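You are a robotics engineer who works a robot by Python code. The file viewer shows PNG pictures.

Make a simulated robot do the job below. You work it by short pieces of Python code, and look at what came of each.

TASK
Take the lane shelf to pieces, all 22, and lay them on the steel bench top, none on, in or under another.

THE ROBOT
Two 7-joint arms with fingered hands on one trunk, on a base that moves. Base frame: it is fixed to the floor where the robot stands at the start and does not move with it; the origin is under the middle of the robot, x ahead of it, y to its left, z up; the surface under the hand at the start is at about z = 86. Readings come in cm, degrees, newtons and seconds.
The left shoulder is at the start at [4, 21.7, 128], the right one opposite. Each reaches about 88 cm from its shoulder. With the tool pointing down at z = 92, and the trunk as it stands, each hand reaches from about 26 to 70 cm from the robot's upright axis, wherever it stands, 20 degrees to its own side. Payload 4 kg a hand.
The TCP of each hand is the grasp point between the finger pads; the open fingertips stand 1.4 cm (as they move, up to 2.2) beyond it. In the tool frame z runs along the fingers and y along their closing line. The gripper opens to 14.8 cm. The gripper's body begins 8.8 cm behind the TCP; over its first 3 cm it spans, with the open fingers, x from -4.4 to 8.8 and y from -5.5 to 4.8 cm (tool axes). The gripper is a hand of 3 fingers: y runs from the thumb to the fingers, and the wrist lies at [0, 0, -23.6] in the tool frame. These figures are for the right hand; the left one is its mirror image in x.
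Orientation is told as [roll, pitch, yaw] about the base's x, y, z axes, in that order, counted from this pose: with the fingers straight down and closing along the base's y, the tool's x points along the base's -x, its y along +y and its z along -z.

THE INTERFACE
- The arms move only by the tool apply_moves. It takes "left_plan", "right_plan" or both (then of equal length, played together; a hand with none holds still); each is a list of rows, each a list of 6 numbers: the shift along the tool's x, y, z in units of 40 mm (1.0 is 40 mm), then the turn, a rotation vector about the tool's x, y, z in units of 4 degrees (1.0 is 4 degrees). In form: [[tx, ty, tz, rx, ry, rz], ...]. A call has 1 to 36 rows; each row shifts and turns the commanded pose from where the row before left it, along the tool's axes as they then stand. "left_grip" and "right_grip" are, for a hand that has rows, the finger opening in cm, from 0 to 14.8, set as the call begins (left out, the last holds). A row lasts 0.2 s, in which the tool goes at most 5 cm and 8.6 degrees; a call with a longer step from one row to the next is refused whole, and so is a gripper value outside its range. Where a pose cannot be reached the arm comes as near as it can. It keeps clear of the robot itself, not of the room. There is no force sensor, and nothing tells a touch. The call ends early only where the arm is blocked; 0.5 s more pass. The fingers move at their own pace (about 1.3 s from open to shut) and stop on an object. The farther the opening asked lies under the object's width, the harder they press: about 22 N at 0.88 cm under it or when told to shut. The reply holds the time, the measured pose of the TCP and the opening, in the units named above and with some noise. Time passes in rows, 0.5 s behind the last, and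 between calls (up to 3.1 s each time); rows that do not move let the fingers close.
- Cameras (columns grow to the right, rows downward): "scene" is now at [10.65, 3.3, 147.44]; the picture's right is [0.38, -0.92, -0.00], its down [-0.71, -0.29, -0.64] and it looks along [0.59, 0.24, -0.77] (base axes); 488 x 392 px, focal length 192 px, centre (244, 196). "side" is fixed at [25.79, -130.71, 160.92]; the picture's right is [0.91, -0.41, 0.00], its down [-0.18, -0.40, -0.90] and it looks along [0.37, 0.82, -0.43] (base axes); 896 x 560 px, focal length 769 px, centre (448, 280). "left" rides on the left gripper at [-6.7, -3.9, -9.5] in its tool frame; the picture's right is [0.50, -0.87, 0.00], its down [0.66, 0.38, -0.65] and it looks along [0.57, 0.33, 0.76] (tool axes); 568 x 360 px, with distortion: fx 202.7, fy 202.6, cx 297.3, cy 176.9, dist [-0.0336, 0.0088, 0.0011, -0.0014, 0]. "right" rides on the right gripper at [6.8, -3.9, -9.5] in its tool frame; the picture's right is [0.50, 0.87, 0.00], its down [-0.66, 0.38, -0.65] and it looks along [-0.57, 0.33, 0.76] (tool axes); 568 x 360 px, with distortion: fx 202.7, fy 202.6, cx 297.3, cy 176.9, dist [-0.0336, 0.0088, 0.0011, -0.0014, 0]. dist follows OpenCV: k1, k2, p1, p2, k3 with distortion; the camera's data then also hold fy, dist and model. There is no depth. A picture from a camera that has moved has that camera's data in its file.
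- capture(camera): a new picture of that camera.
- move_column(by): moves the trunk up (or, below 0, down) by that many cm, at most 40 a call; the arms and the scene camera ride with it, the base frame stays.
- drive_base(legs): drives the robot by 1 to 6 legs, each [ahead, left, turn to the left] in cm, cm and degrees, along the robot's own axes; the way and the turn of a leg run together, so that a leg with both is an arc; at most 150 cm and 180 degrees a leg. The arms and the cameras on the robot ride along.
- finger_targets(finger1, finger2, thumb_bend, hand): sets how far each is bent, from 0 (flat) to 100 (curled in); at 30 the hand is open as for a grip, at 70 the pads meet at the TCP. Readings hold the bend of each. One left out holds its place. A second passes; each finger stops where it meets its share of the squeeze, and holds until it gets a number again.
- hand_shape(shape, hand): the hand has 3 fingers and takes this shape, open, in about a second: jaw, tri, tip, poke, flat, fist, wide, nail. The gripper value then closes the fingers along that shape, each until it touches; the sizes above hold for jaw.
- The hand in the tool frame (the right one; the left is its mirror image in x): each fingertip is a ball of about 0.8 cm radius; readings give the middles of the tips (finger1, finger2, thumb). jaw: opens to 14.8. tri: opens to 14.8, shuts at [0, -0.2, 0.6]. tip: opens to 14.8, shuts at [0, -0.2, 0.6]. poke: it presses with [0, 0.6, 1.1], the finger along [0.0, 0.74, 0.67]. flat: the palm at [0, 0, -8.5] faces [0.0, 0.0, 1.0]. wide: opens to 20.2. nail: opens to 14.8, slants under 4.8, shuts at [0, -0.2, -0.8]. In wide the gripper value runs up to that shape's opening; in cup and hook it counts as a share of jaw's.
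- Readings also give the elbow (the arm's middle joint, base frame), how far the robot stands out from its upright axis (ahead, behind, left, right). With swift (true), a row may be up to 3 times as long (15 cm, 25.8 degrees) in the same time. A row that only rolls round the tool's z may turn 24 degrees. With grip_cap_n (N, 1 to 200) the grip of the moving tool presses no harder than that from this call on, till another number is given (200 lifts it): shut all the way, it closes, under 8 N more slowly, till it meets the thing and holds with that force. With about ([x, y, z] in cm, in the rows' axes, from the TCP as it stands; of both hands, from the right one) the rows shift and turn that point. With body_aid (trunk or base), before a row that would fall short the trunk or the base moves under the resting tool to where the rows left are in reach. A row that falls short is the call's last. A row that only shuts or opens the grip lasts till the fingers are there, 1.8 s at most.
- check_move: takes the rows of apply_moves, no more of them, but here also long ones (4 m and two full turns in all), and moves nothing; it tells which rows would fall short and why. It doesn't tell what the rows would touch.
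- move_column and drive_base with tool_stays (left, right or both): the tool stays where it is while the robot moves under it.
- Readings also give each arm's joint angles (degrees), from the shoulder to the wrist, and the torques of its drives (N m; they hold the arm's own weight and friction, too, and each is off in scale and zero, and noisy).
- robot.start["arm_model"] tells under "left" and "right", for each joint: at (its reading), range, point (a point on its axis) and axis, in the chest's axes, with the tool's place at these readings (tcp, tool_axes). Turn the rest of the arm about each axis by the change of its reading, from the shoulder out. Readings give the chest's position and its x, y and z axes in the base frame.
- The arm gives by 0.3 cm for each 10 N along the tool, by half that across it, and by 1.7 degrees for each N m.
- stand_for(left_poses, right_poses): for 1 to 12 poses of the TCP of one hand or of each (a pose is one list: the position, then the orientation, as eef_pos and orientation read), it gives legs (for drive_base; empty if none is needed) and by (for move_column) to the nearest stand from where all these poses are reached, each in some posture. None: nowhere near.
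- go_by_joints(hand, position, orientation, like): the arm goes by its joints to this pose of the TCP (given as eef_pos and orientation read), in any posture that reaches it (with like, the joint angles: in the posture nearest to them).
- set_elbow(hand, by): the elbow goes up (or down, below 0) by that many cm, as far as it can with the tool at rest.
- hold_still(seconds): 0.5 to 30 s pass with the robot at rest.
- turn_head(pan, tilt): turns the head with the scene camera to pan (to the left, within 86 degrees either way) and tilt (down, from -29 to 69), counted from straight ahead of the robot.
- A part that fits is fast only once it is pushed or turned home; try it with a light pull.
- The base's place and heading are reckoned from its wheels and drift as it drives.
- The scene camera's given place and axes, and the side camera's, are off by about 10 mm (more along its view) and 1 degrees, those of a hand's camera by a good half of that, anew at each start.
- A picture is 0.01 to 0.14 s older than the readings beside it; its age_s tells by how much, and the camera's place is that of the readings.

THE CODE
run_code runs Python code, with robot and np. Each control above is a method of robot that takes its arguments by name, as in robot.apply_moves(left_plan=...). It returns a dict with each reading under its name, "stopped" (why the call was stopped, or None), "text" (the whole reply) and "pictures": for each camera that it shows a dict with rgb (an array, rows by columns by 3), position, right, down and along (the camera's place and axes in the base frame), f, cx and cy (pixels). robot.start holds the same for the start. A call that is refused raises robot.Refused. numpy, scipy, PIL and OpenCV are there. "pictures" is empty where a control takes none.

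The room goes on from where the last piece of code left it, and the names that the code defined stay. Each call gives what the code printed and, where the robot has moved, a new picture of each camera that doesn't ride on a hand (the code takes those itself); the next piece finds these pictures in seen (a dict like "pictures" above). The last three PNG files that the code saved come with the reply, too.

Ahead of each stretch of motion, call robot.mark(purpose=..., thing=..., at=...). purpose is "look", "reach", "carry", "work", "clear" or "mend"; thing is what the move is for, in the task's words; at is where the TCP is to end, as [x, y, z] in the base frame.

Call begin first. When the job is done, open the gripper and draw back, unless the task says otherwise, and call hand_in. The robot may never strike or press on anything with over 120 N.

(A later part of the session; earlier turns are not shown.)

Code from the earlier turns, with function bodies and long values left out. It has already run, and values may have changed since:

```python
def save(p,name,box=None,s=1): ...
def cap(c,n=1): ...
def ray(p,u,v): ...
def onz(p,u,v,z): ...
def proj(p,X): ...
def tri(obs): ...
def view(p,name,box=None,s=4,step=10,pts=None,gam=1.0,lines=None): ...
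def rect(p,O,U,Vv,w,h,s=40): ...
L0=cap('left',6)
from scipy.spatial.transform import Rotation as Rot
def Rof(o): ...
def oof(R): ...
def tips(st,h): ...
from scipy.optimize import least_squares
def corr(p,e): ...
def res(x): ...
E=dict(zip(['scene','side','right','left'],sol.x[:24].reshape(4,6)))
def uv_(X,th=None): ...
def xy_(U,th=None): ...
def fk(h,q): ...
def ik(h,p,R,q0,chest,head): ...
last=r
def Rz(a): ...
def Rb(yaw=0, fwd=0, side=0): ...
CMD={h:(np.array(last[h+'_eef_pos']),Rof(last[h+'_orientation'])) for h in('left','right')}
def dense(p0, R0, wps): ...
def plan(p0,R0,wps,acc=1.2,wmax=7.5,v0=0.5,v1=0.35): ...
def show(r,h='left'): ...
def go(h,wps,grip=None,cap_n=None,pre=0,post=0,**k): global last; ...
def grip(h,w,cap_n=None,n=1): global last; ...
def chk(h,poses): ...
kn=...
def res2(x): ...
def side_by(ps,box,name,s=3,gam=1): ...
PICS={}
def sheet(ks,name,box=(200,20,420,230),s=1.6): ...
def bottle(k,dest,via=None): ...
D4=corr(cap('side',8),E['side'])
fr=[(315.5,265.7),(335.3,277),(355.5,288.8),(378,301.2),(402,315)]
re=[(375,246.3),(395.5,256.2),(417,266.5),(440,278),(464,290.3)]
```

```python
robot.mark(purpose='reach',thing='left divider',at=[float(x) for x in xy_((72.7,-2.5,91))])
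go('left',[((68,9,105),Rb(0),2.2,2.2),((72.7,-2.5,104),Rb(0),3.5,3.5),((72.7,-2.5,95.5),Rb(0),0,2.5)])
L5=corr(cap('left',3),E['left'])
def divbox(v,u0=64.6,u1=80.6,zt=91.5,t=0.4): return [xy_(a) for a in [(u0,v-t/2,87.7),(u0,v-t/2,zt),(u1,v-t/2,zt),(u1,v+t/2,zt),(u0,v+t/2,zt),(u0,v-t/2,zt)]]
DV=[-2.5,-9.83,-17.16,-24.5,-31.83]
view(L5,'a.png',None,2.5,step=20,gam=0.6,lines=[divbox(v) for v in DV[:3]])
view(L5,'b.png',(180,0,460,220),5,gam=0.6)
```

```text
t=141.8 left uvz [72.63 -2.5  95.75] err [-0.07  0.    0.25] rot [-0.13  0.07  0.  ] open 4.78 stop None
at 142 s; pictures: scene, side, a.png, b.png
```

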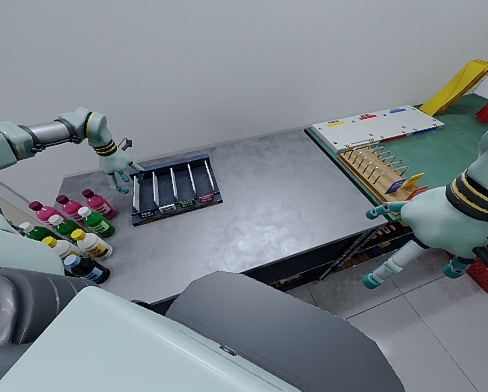

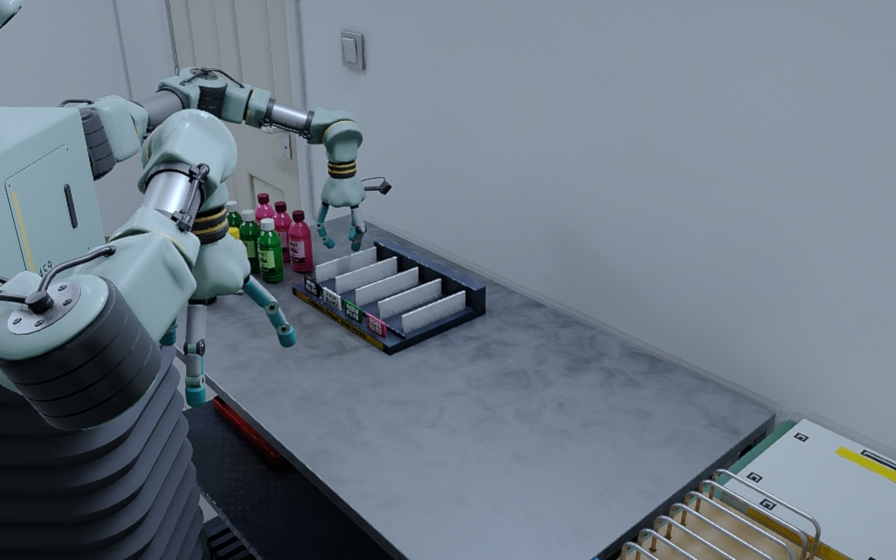

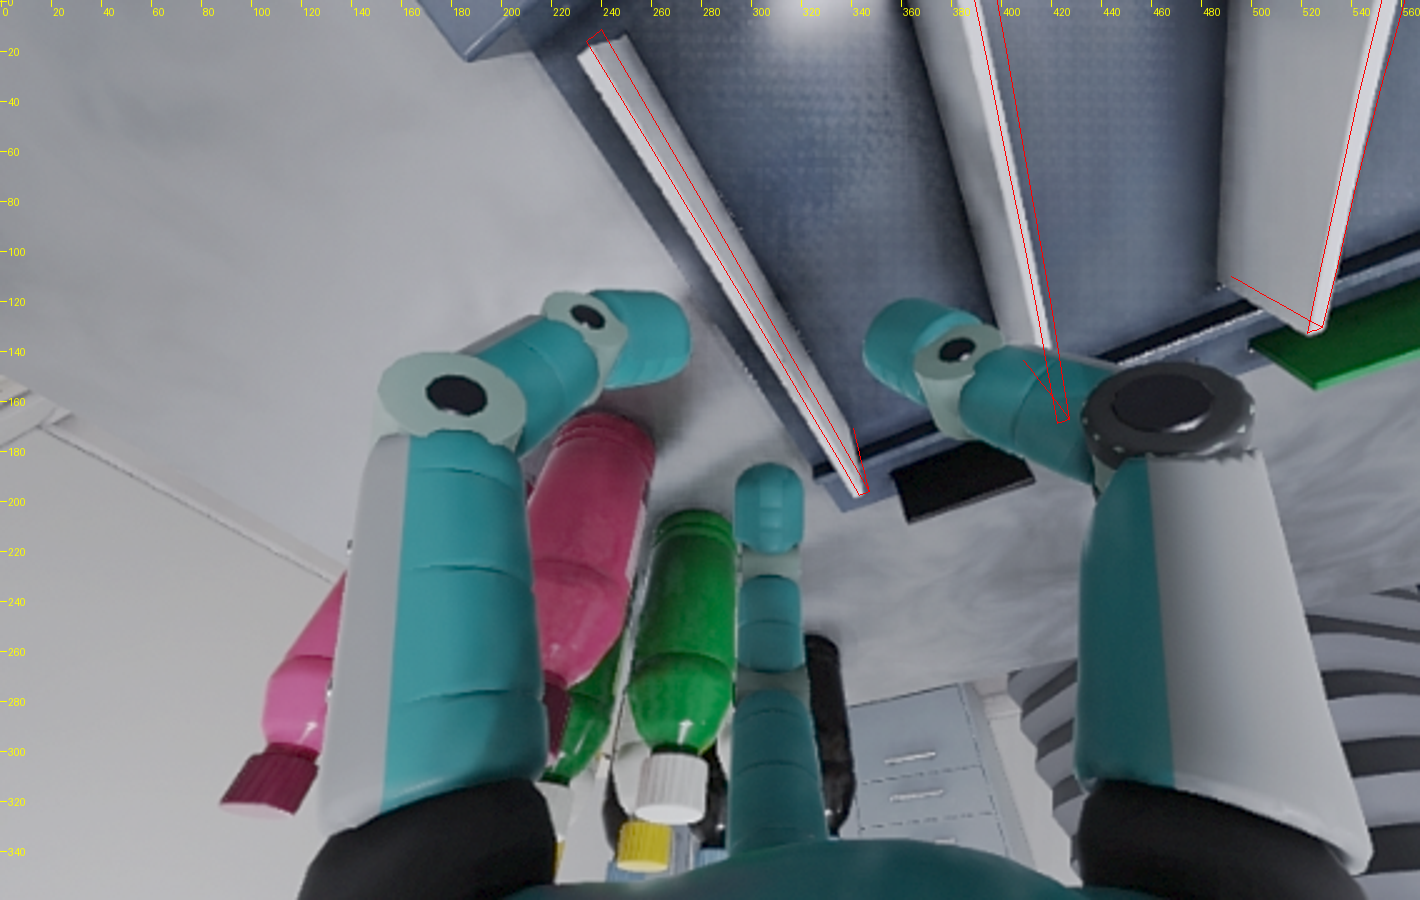

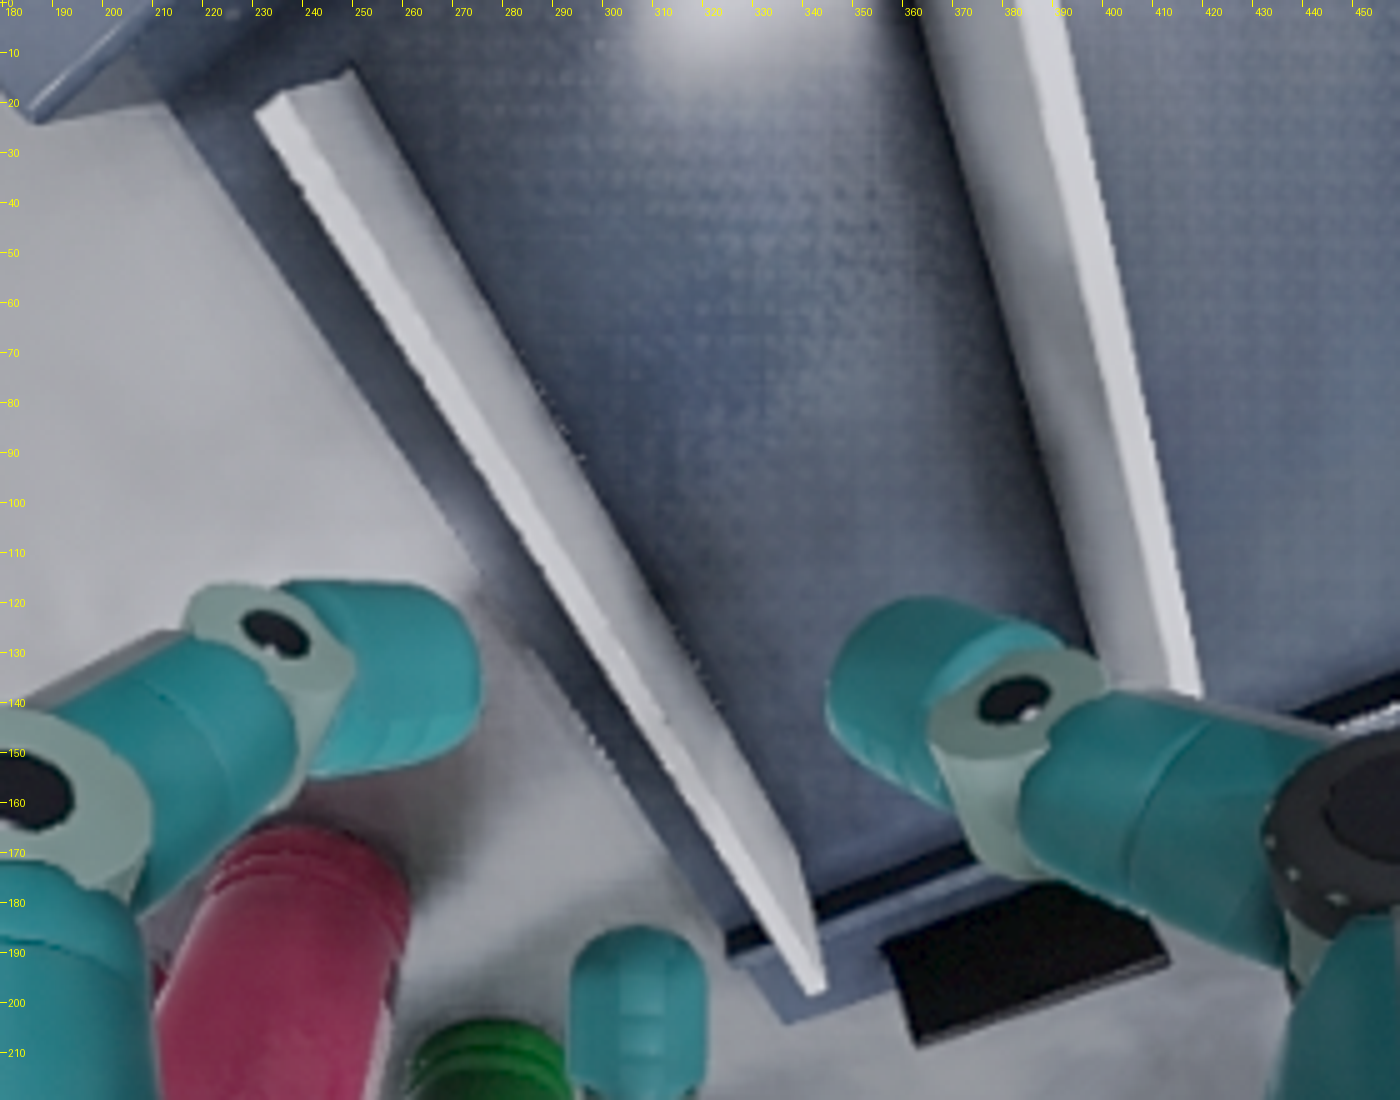

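```python
def uncorr(p,e):
    q=dict(p); M2=np.stack([p['right'],p['down'],p['along']],1); M=M2@Rot.from_rotvec(np.radians(e[3:])).as_matrix().T
    q['position']=p['position']-M@e[:3]; q['right'],q['down'],q['along']=M.T; return q
EL0=E['left'].copy()
raw={k:uncorr(p,EL0) for k,p in dict(L5=L5,p2a=PICS['p2a'],p1a=PICS['p1a'],p0a=PICS['p0a'],g2a=PICS['g2a'],y2a=PICS['y2a']).items()}
OB={'L5':{'d0r':(233.5,20),'d0f':(342.5,198),'d2f':(525.5,131.5),'t0l':(362.8,208.3),'t0r':(413.3,191.7),'t2l':(526,153.5),'d0R':(250,13.3),'d0F':(339.3,171)},
'p2a':{'d4r':(331,57),'d4f':(380,179.5),'d3r':(260.3,100.3),'d3f':(327.7,198.5),'d2f':(283.3,214.5),'d1f':(246,228.5),'t3l':(343,206),'t3r':(377.8,193.8),'t1l':(264,232.7),'t1r':(290.3,224),'t0l':(232.3,242.8),'t0r':(255.3,235.3),'t2r':(330.7,210.3)},
'p1a':{'d2r':(159.3,87),'d2f':(260,191.5),'d1f':(220.5,208.5),'t3l':(326.8,182),'t3r':(364.5,165.8),'t2l':(280.5,199.5),'t1l':(242.3,214.8),'t1r':(269.3,204.5),'t0l':(212,225),'t0r':(234.5,217),'d2R':(178,73.5),'d2F':(264.5,170.5)},
'p0a':{'d4f':(347.7,102),'t2l':(257,173.5),'t1l':(215.5,193),'t1r':(245,179.5)},
'g2a':{'d3r':(329,59),'d2r':(258.5,101.5),'d1f':(282.5,215.5),'d0f':(244.5,228.5)},'y2a':{'d2r':(329,60),'d1r':(259.5,103),'d0f':(283,216)}}
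def feat(k,m):
    uc,vc,an,Ld,zt,pit,ut,wt,ztt,zf=m; i=int(k[1])
    if k[0]=='d':
        a=np.array([Ld/2*(1 if k[2] in 'rR' else -1),(2-i)*pit-(0.2 if k[2] in 'RF' else 0),zt if k[2] in 'rf' else zf])
    else: a=np.array([ut,(1.5-i)*pit+(wt/2 if k[2]=='l' else -wt/2),ztt])
    return xy_(Rz(an)@a+[uc,vc,0])
Rl0=Rof(robot.start['left_orientation']);pl0=np.array(robot.start['left_eef_pos'])
def res3(x):
    e=x[:6];m=x[6:16];dp=x[16:].reshape(-1,3); r=[e/[.5,.5,.7,.6,.6,.6],dp.ravel()/0.07]
    for (k,o),d in zip(OB.items(),dp):
        p=corr(raw[k],e)
        for f,uv in o.items(): r.append((proj(p,feat(f,m)+d)[0]-uv)/0.7)
    r.append((proj(corr(L0,e),pl0+Rl0@[0,0.15,-0.55])[0]-(307.5,170.3))/1.2)
    for p,X,uv in kn: r.append((proj(corr(p,e),X)[0]-uv)/4.0)
    return np.concatenate(r)
s=least_squares(res3,np.r_[EL0,72.6,-17.1,0,16,91.5,7.33,-11.3,5.6,90.7,87.7,np.zeros(18)])
print(s.x[:6],s.x[6:16],s.cost,len(s.fun)); M=s.x[6:16]; E['left']=s.x[:6]
for i in range(5): print('d',i,uv_((feat(f'd{i}r',M)+feat(f'd{i}f',M))/2))
for i in range(4): print('t',i,uv_((feat(f't{i}l',M)+feat(f't{i}r',M))/2))
for v0 in (-66,-34):
    chk('left',[((72.6,-2.5,99),Rb(0)),((46,v0+3,97),Rb(0,0,-50)),((46,v0+3,89),Rb(0,0,-50))])
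ch=np.array(last['chest position']);hd=last['robot x, y, heading'][2];q=np.array(last['left_joint angles']);print(q,last['left_elbow'],ch)
for v0 in (-66,-50,-34): print(ik('left',xy_((46,v0+3,89)),Rb(0,0,-50),q,ch,hd))
```

```text
[-0.47  0.33  0.43 -0.76 -0.15 -0.64] [ 72.54 -16.93   0.15  15.91  91.68   7.38 -11.58   5.31  90.77  87.73] 39.00493936811127 126
d 0 [72.5  -2.16 91.68]
d 1 [72.52 -9.54 91.68]
d 2 [ 72.54 -16.93  91.68]
d 3 [ 72.55 -24.31  91.68]
d 4 [ 72.57 -31.69  91.68]
t 0 [60.93 -5.88 90.77]
t 1 [ 60.95 -13.27  90.77]
t 2 [ 60.97 -20.65  90.77]
t 3 [ 60.99 -28.03  90.77]
every row is in reach
left fingertips at the last pose, as now bent (base frame): [[65.0, -45.2, 87.7], [59.7, -46.9, 87.7], [63.2, -48.9, 91.3]]
every row is in reach
left fingertips at the last pose, as now bent (base frame): [[55.5, -14.7, 87.6], [50.2, -16.3, 87.6], [53.7, -18.4, 91.2]]
[ 100.1   80.8 -119.6   77.1 -108.1   84.2  -77.7] [43.68, 25.25, 128.51] [  9.09 -21.76 128.16]
(array([  47.34,   25.64,  -68.03,   89.14, -149.12,   47.07,    0.01]), np.float64(0.0025066678481359436))
(array([  34.77,   48.67,  -63.99,  113.76, -151.81,   43.88,    4.73]), np.float64(0.003044080354625702))
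(array([  83.25,   68.73, -140.94,  124.4 ,  -34.27,  -22.63,  -70.14]), np.float64(0.004655309424737365))
at 142 s; pictures: scene, side
```

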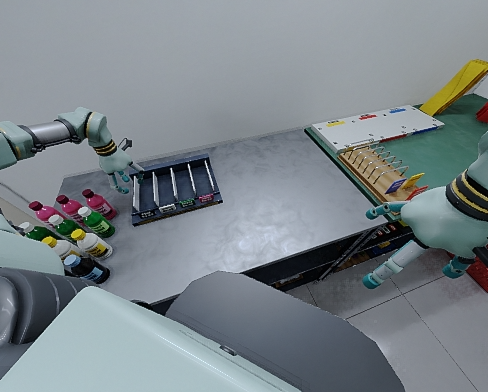

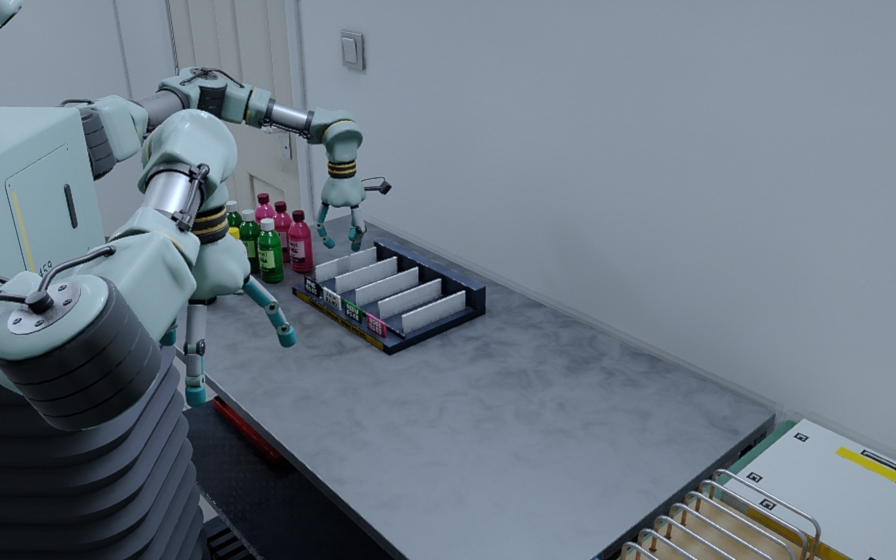

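```python
DVX=[uv_((feat(f'd{i}r',M)+feat(f'd{i}f',M))/2) for i in range(5)]
u,v=DVX[0][0]+0.1,DVX[0][1]+0.3
go('left',[((u,v,93.5),Rb(0),1,1.8),((u,v,90.9),Rb(0),0,1.5)],grip=3.5)
La=corr(cap('left'),E['left'])
grip('left',0,cap_n=20)
Lb=corr(cap('left'),E['left']);Db=cap('side',4);print(last['left_joint torques'])
robot.mark(purpose='work',thing='left divider',at=[float(x) for x in xy_((u,v,92.4))])
go('left',[((u,v,92.4),Rb(0),0,0.4)])
Lc=corr(cap('left'),E['left']);Dc=cap('side',4);print(last['left_joint torques'],last['left_fingertips'])
side_by([La,Lb,Lc],(180,0,440,260),'a.png',1.8,gam=0.6)
side_by([Db,Dc],(280,210,420,330),'b.png',5,gam=0.6)
```

```text
t=142.9 left uvz [72.38 -1.88 91.09] err [-0.21 -0.02  0.19] rot [-0.13  0.07  0.  ] open 3.56 stop None
t=144.7 left uvz [72.42 -1.84 91.04] err [-0.18  0.03  0.14] rot [-0.07 -0.13  0.1 ] open 0.41 stop None
   tips [[-0.54, 0.38, 0.55], [0.59, 0.38, 0.46], [-0.01, -1.14, 0.54]] bend [71.0, 71.0, 68.0]
[7.95, -1.79, 3.19, -1.55, -0.19, 0.08, -0.3]
t=146.0 left uvz [72.5  -1.83 92.65] err [-0.1   0.03  0.25] rot [-0.04 -0.22 -0.1 ] open 0.42 stop None
[9.5, -1.23, 3.35, -1.2, -0.36, 0.29, -0.24] [[-0.54, 0.38, 0.55], [0.46, 0.38, 0.52], [0.02, -1.05, 0.47]]
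at 146 s; pictures: scene, side, a.png, b.png
```

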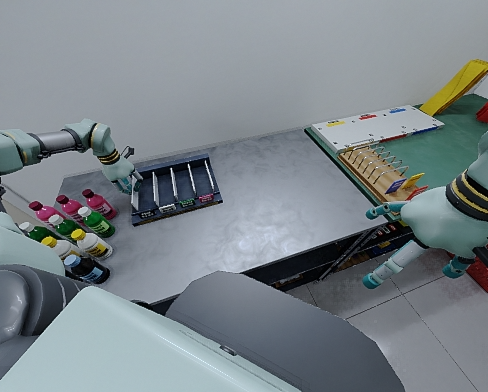

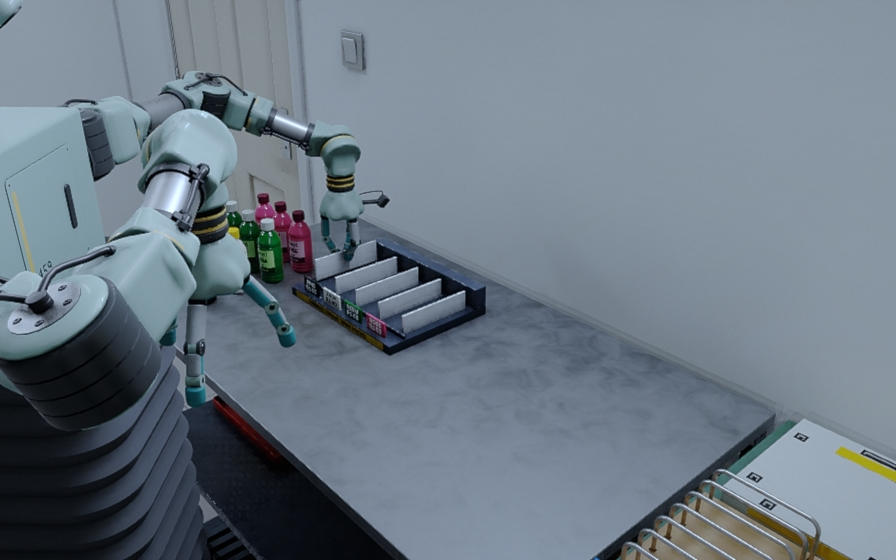

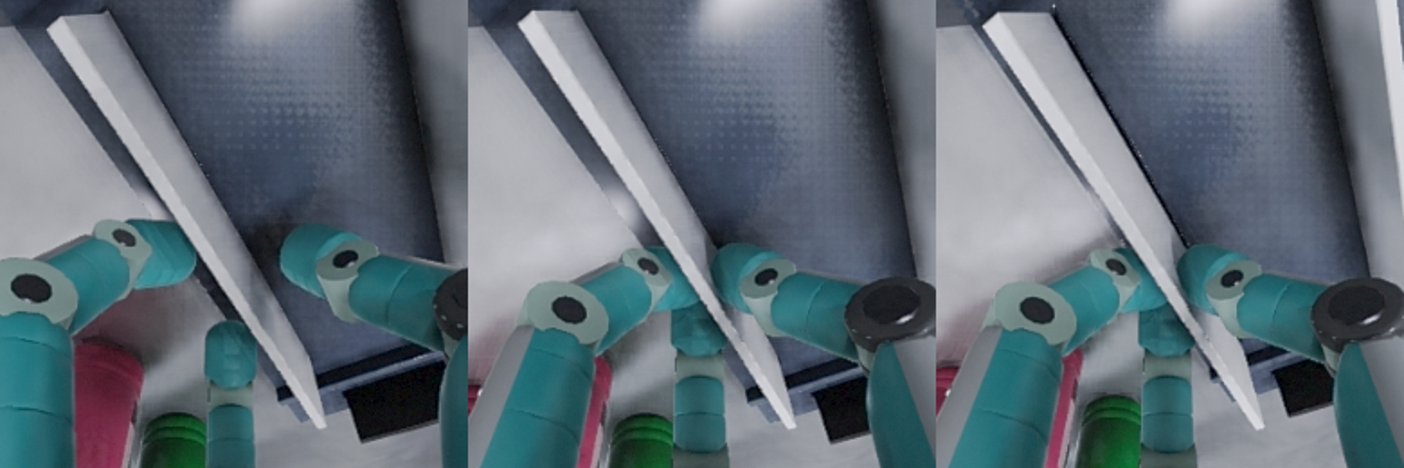

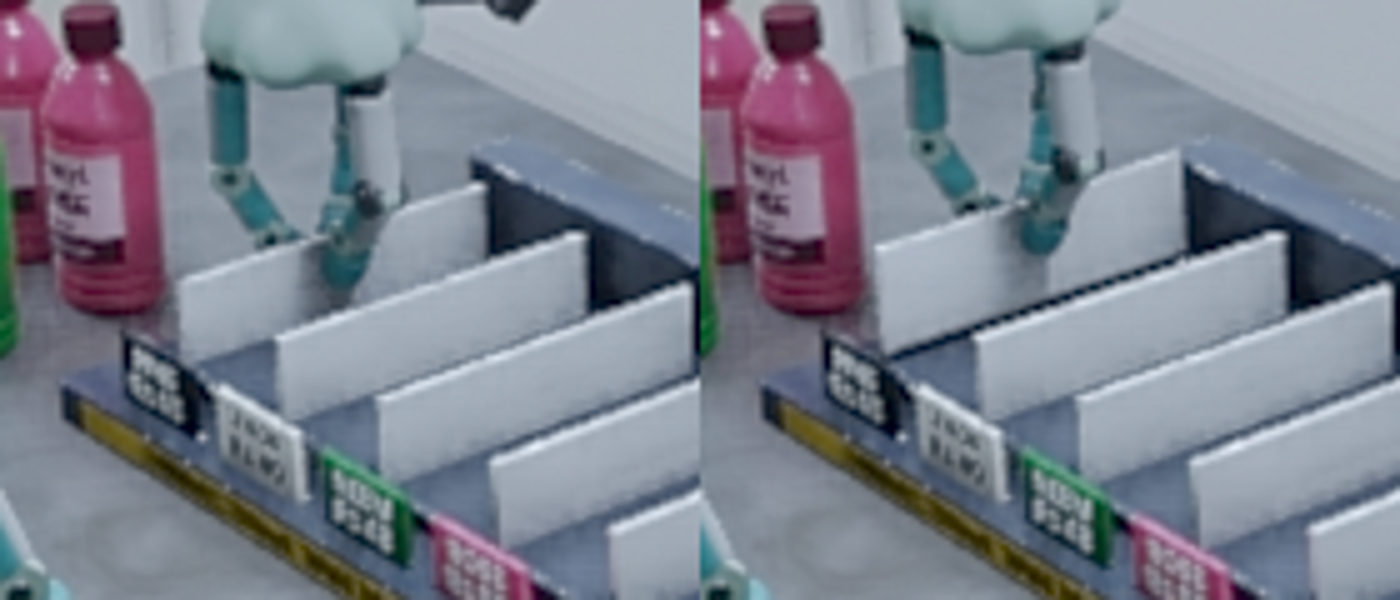

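```python
def onv(p,a,b,v):
    o,d=ray(p,a,b);o=uv_(o);d=uv_(d);return o+d*(v-o[1])/d[1]
print(onv(Lc,214.4,7.2,-2.36),onv(Lc,245.5,7.5,-2.36))
TD=-52; UD=47; V0=[-72,-64,-56,-48,-40]
robot.mark(purpose='carry',thing='left divider',at=[float(x) for x in xy_((UD,V0[0]+3.5,88.5))])
go('left',[((u,v,99.5),Rb(0),3.5,2.5),((UD,V0[0]+3.5,96),Rb(0,0,TD),4.5,4.4),((UD,V0[0]+3.5,89.3),Rb(0,0,TD),0,2)])
print(last['left_joint angles'],uv_(last['left_elbow']),last['left_fingertips'])
La=corr(cap('left'),E['left']);Da=corr(cap('side',4),E['side'])
view(La,'a.png',None,2.5,step=20,gam=0.7)
c=proj(Da,xy_((UD,V0[0]+3.5,89)))[0].astype(int)
view(Da,'b.png',(c[0]-110,c[1]-110,c[0]+110,min(c[1]+60,560)),6,gam=0.7,lines=[[xy_((UD-8,V0[0],86.03)),xy_((UD+8,V0[0],86.03))]])
```

```text
[80.43 -2.36 92.92] [80.34 -2.36 87.95]
t=151.9 left uvz [ 46.94 -68.38  89.65] err [-0.06  0.12  0.35] rot [-0.07 -0.13  0.1 ] open 0.42 stop None
[65.3, 21.4, -93.6, 79.2, -144.6, 28.6, 25.1] [ 49.76 -23.1  113.19] [[-0.54, 0.38, 0.55], [0.46, 0.38, 0.52], [0.02, -1.05, 0.47]]
at 152 s; pictures: scene, side, a.png, b.png
```

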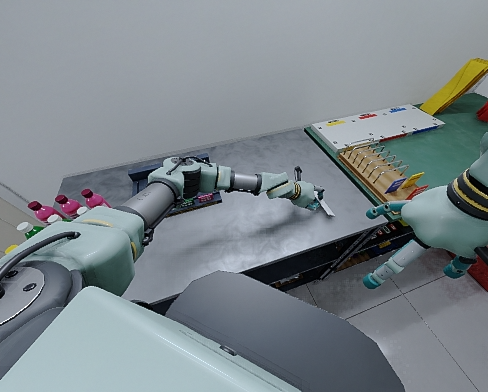

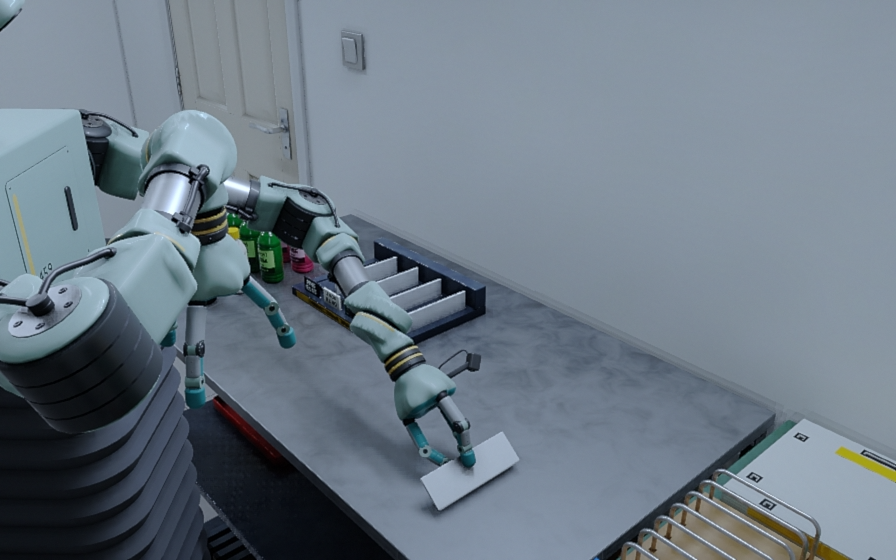

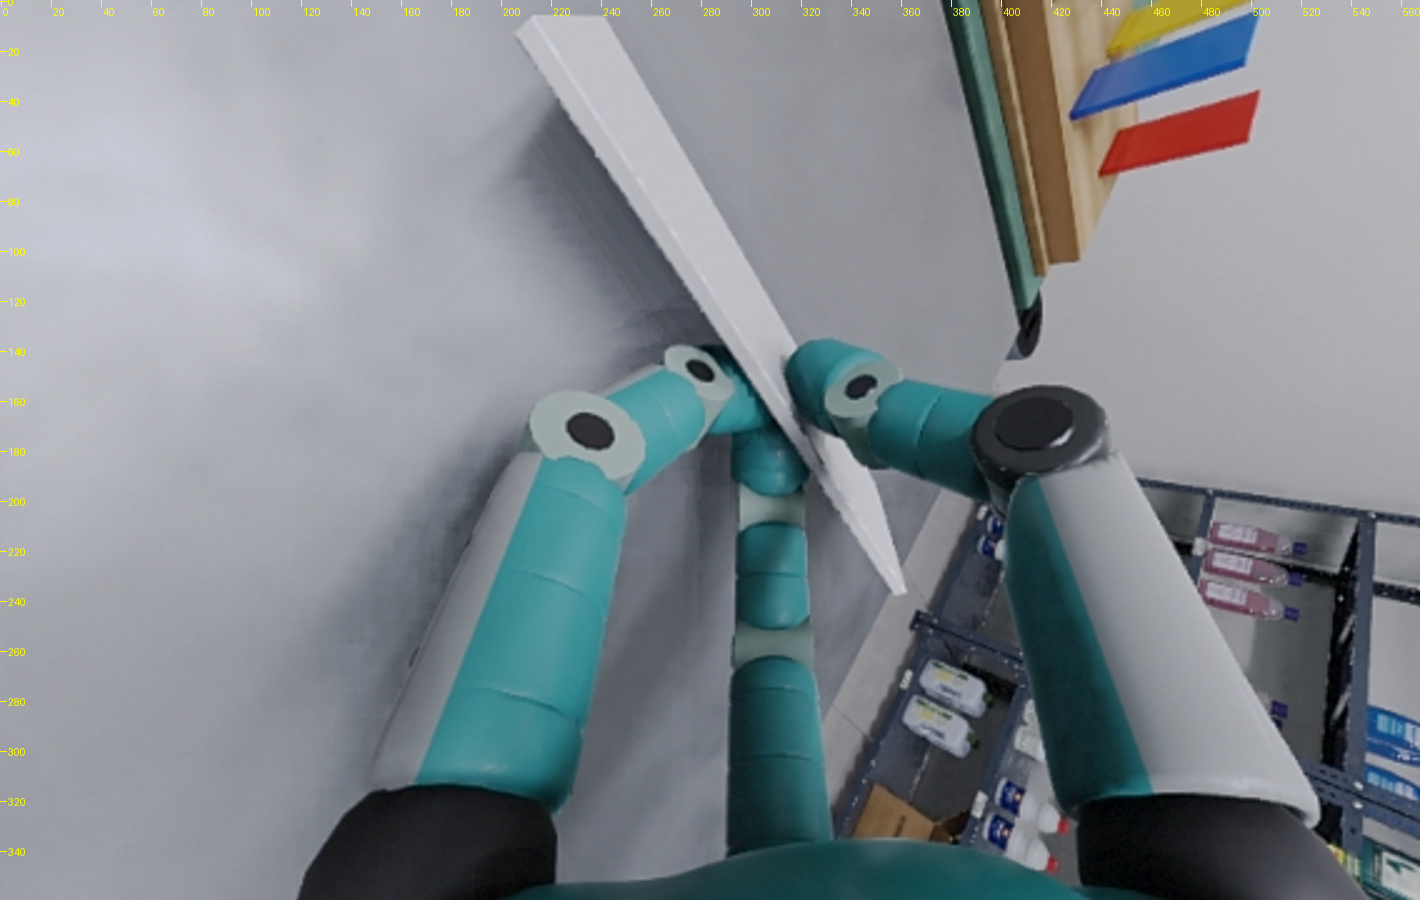

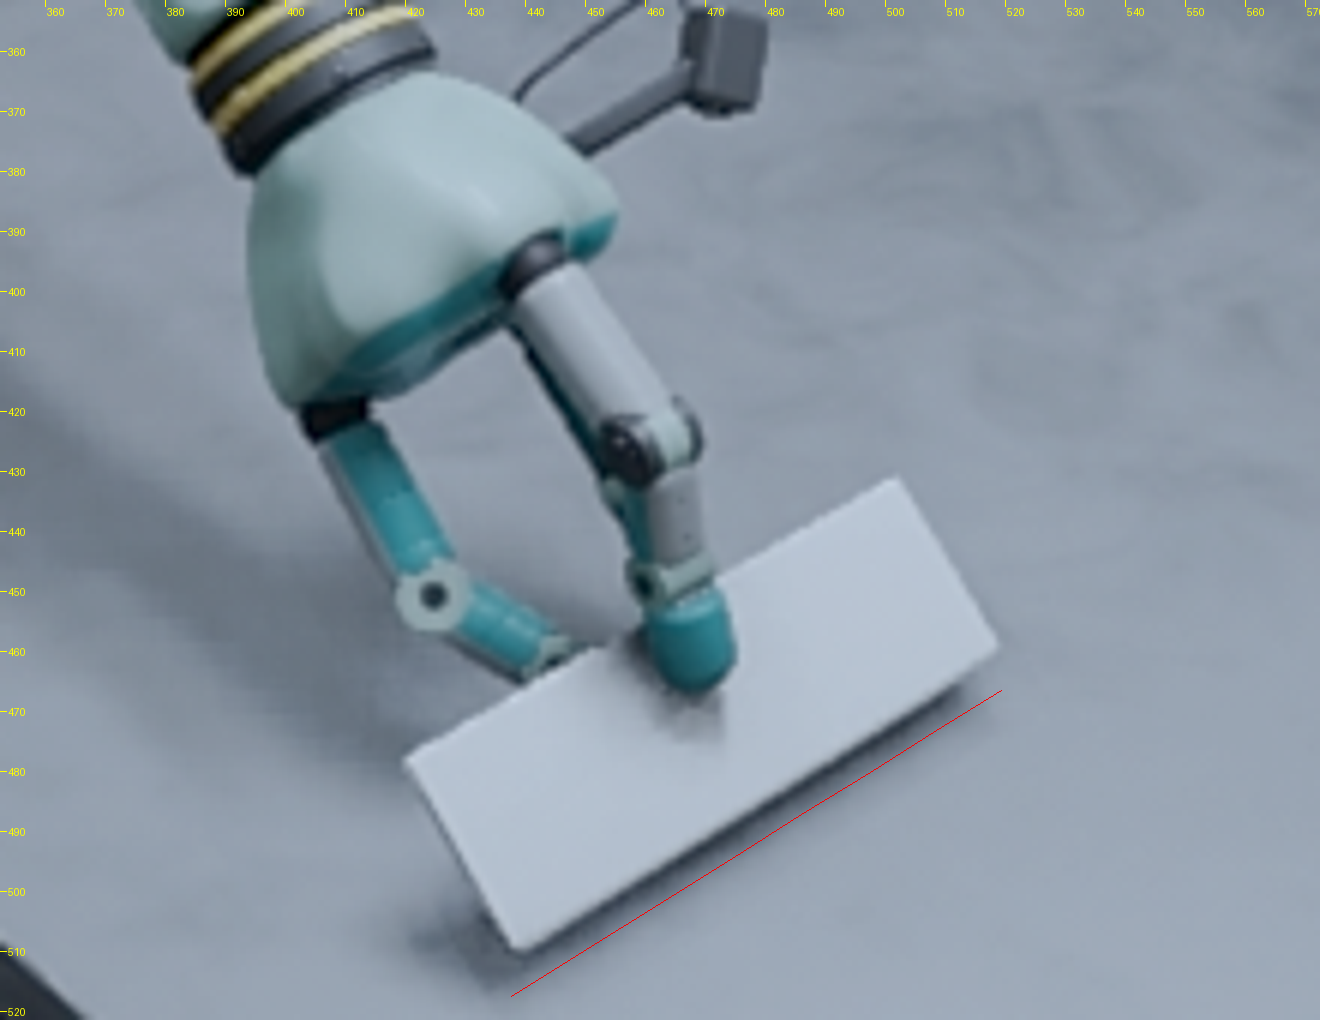

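```python
go('left',[((UD,V0[0]+3.5,88.3),Rb(0,0,TD),0,0.8)])
Da=corr(cap('side',2),E['side'])
robot.mark(purpose='clear',thing='left divider',at=[float(x) for x in xy_((UD,V0[0]+8,90))])
grip('left',1.7)
Db=corr(cap('side',2),E['side'])
go('left',[((UD,V0[0]+8,90.0),Rb(0,0,TD),0,1.6)])
Dc=corr(cap('side',2),E['side']);Lc=corr(cap('left'),E['left'])
side_by([Da,Db,Dc],(385,380,535,530),'a.png',3.2,gam=0.7)
view(Lc,'b.png',None,2,step=20,gam=0.7)
```

```text
t=152.6 left uvz [ 46.84 -68.55  88.77] err [-0.16 -0.05  0.47] rot [ 0.03 -0.1   0.  ] open 0.42 stop None
t=153.9 left uvz [ 46.87 -68.54  88.82] err [-0.13 -0.04  0.52] rot [-0.07 -0.13  0.1 ] open 1.63 stop None
   tips [[-1.42, 0.81, 0.61], [1.39, 0.81, 0.67], [0.03, -1.64, 0.58]] bend [66.0, 66.0, 66.0]
t=155.3 left uvz [ 46.85 -63.99  90.36] err [-0.15  0.01  0.36] rot [-0.07 -0.13  0.1 ] open 1.65 stop None
at 155 s; pictures: scene, side, a.png, b.png
```

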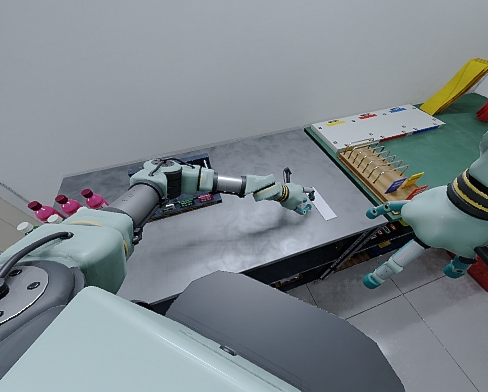

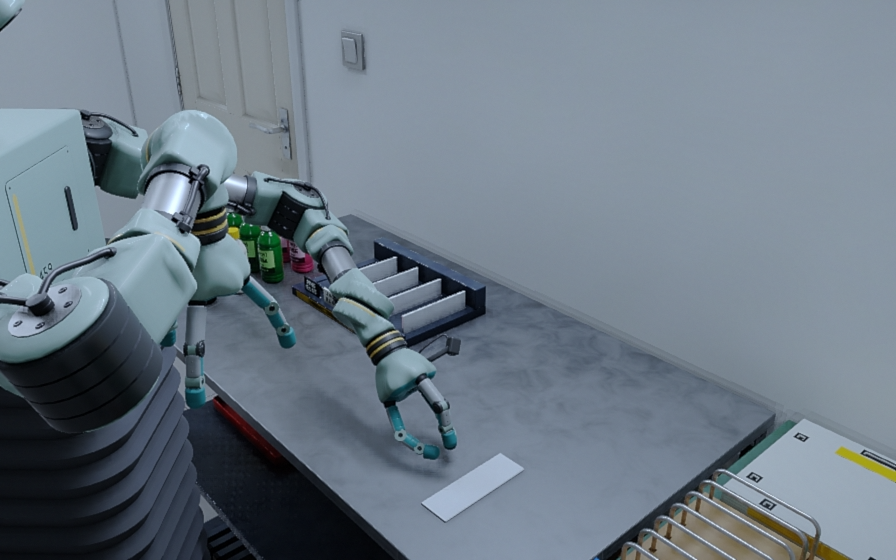

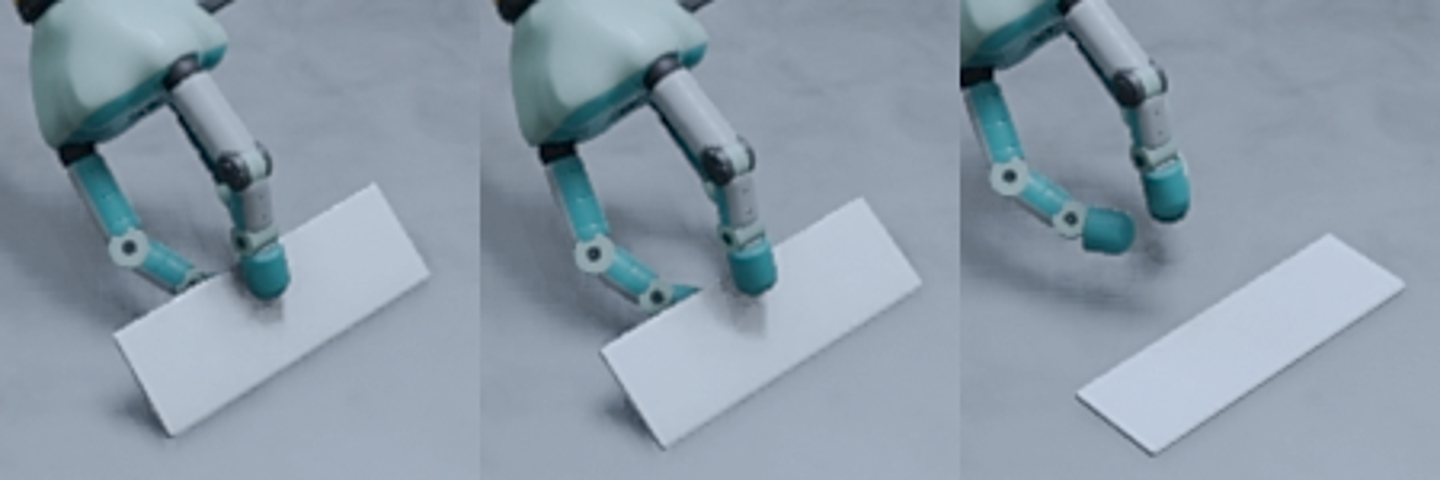

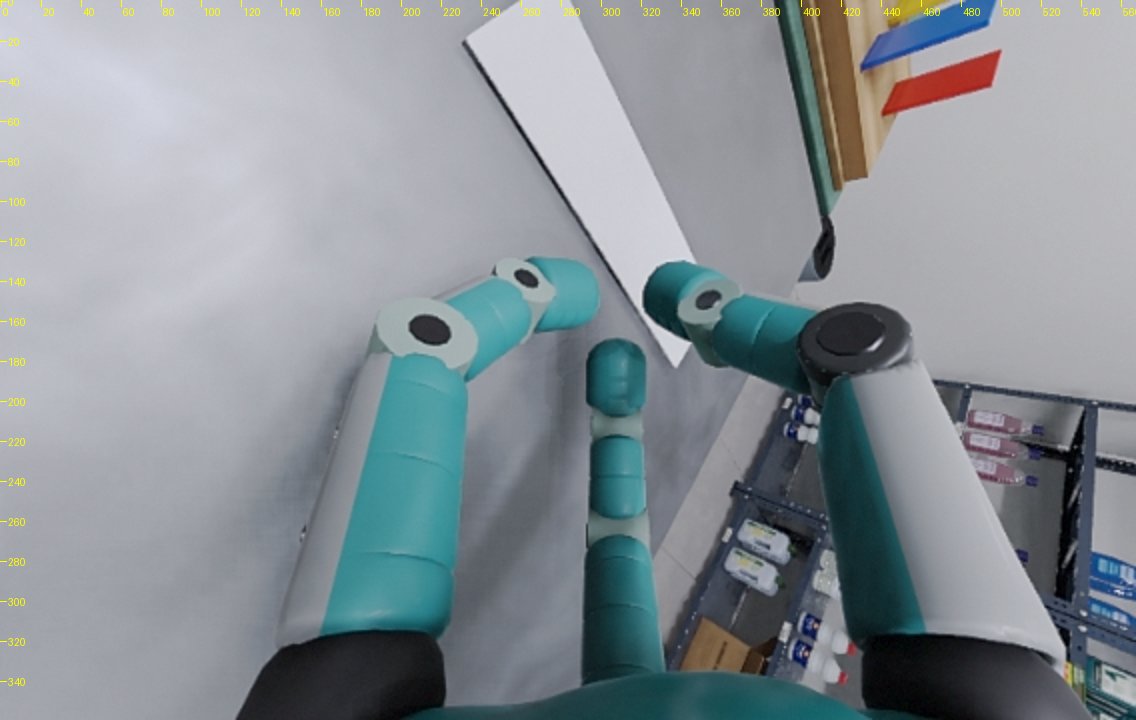

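```python
DN=['left','second','middle','fourth','right']
def fl(X): return [float(x) for x in xy_(X)]
def div_pick(i,out=None):
    u,v=DVX[i][0]+0.12,DVX[i][1]+0.3; nm=DN[i]+' divider'
    robot.mark(purpose='reach',thing=nm,at=fl((u,v,91)))
    w=[] if out is None else [(out,Rb(0,0,TD),1.5,1.8)]
    c=uv_(CMD['left'][0]) if out is None else np.array(out)
    mid=c+(np.array([u,v,0])-c)*0.3; mid[2]=97
    w+=[(mid,Rb(0,0,TD*0.7),6,4.0),((u,v,98),Rb(0),3.5,4.5),((u,v,90.8),Rb(0),0,1.8)]
    go('left',w,grip=None if out is not None else 3.5)
    PICS[f'd{i}a']=corr(cap('left'),E['left'])
    r=grip('left',0,cap_n=20); assert 0.2<r['left_opening']<0.8
    PICS[f'd{i}b']=corr(cap('left'),E['left'])
def div_lay(i):
    u,v,_=uv_(CMD['left'][0]); nm=DN[i]+' divider'; vv=V0[i]+3.5
    robot.mark(purpose='work',thing=nm,at=fl((u,v,92.6)))
    go('left',[((u,v,92.6),Rb(0),0,0.6)],v1=0.5)
    D=cap('side'); PICS[f'd{i}s']=D
    box=np.s_[300:355,345:395]
    robot.mark(purpose='carry',thing=nm,at=fl((UD,vv,88.5)))
    r=go('left',[((u,v,99.5),Rb(0),3.5,2.5),((UD,vv,96),Rb(0,0,TD),4.5,4.4),((UD,vv,88.15),Rb(0,0,TD),0,2)],v1=0.2)
    print(r['left_joint angles'],uv_(r['left_elbow'])); assert 0.2<r['left_opening']<0.8
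    PICS[f'd{i}c']=corr(cap('left'),E['left'])
    robot.mark(purpose='clear',thing=nm,at=fl((UD,vv+4.5,90)))
    go('left',[((UD,vv+4.5,90),Rb(0,0,TD),0,1.8)],grip=1.7,pre=1,v1=0.6)
    PICS[f'd{i}d']=corr(cap('left'),E['left'])
div_pick(1)
side_by([PICS['d1a'],PICS['d1b']],(180,0,440,260),'a.png',2.5,gam=0.6)
```

```text
t=160.9 left uvz [72.57 -9.21 91.04] err [-0.06  0.03  0.24] rot [-0.1  -0.03  0.2 ] open 3.52 stop None
t=162.7 left uvz [72.53 -9.21 91.02] err [-0.11  0.03  0.22] rot [-0.1  -0.03  0.2 ] open 0.52 stop None
   tips [[-0.55, 0.39, 0.41], [0.58, 0.5, 0.4], [0.05, -0.93, 0.6]] bend [71.0, 71.0, 68.0]
at 163 s; pictures: scene, side, a.png
```

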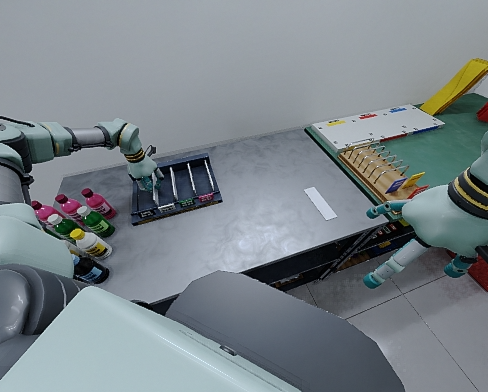

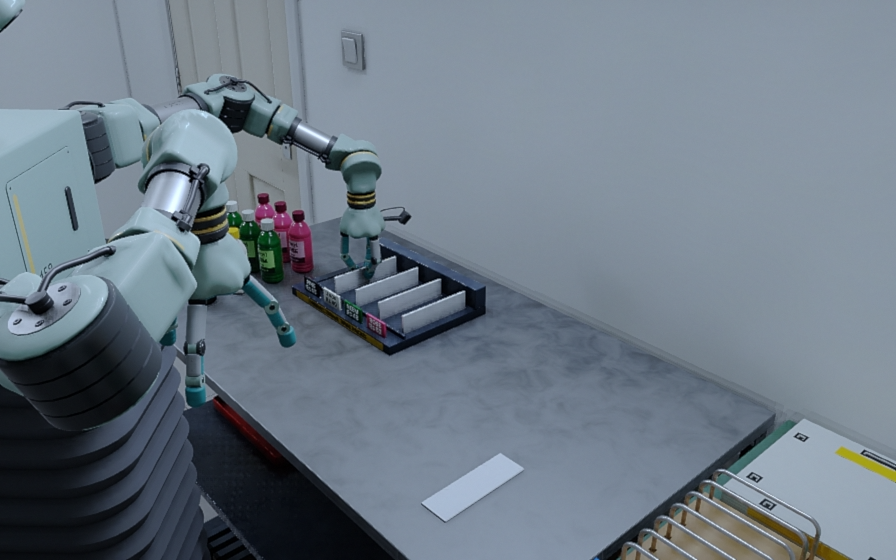

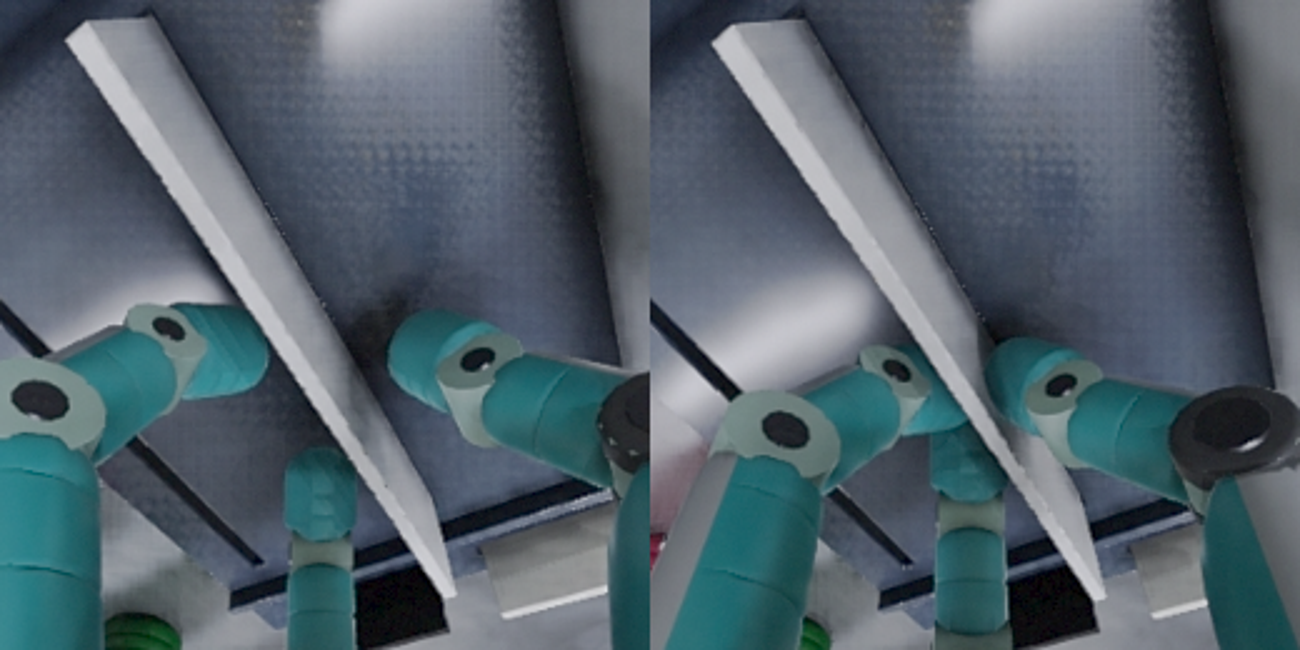

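```python
def base_moved():
    D=cap('side',2); out=[]
    for b in [np.s_[338:358,372:410],np.s_[283:300,288:303],np.s_[300:318,468:490]]:
        a=D['rgb'][b].astype(float).mean(2); c=D4['rgb'][b].astype(float).mean(2)
        out.append(float(np.corrcoef(a.ravel(),c.ravel())[0,1]))
    return np.array(out)
def div_lay(i):
    u,v,_=uv_(CMD['left'][0]); nm=DN[i]+' divider'; vv=V0[i]+3.5
    robot.mark(purpose='work',thing=nm,at=fl((u,v,92.5)))
    go('left',[((u,v,92.5),Rb(0),0,0.6)],v1=0.5)
    b=base_moved(); print('base match',b); assert b.min()>0.93
    robot.mark(purpose='carry',thing=nm,at=fl((UD,vv,88.5)))
    r=go('left',[((u,v,99.5),Rb(0),3.5,2.5),((UD,vv,96),Rb(0,0,TD),4.5,4.4),((UD,vv,88.2),Rb(0,0,TD),0,2)],v1=0.2)
    print(r['left_joint angles'],uv_(r['left_elbow'])); assert 0.2<r['left_opening']<0.8
    PICS[f'd{i}c']=corr(cap('left'),E['left'])
    robot.mark(purpose='clear',thing=nm,at=fl((UD,vv+4.5,90)))
    grip('left',2.7)
    PICS[f'd{i}d']=corr(cap('left'),E['left'])
    return (UD,vv+4.5,89.8)
out=div_lay(1)
side_by([PICS['d1c'],PICS['d1d']],(120,0,440,300),'a.png',2.2,gam=0.7)
view(cap('side',2),'b.png',(350,340,540,530),5,gam=0.7)
```

```text
t=163.8 left uvz [72.46 -9.28 92.8 ] err [-0.18 -0.04  0.3 ] rot [-0.07 -0.13  0.2 ] open 0.51 stop None
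base match [1.   0.96 1.  ]
t=169.3 left uvz [ 46.8  -60.63  88.41] err [-0.2  -0.13  0.21] rot [-0.07 -0.13 -0.1 ] open 0.51 stop None
[59.9, 32.9, -91.0, 93.8, -154.8, 31.4, 29.0] [ 51.13 -15.58 111.6 ]
t=170.6 left uvz [ 46.84 -60.51  88.45] err [-0.16 -0.01  0.25] rot [-0.07 -0.13 -0.1 ] open 2.58 stop None
   tips [[-1.88, 1.08, 0.62], [1.82, 0.96, 0.61], [0.06, -2.1, 0.52]] bend [63.0, 63.0, 63.0]
at 171 s; pictures: scene, side, a.png, b.png
```

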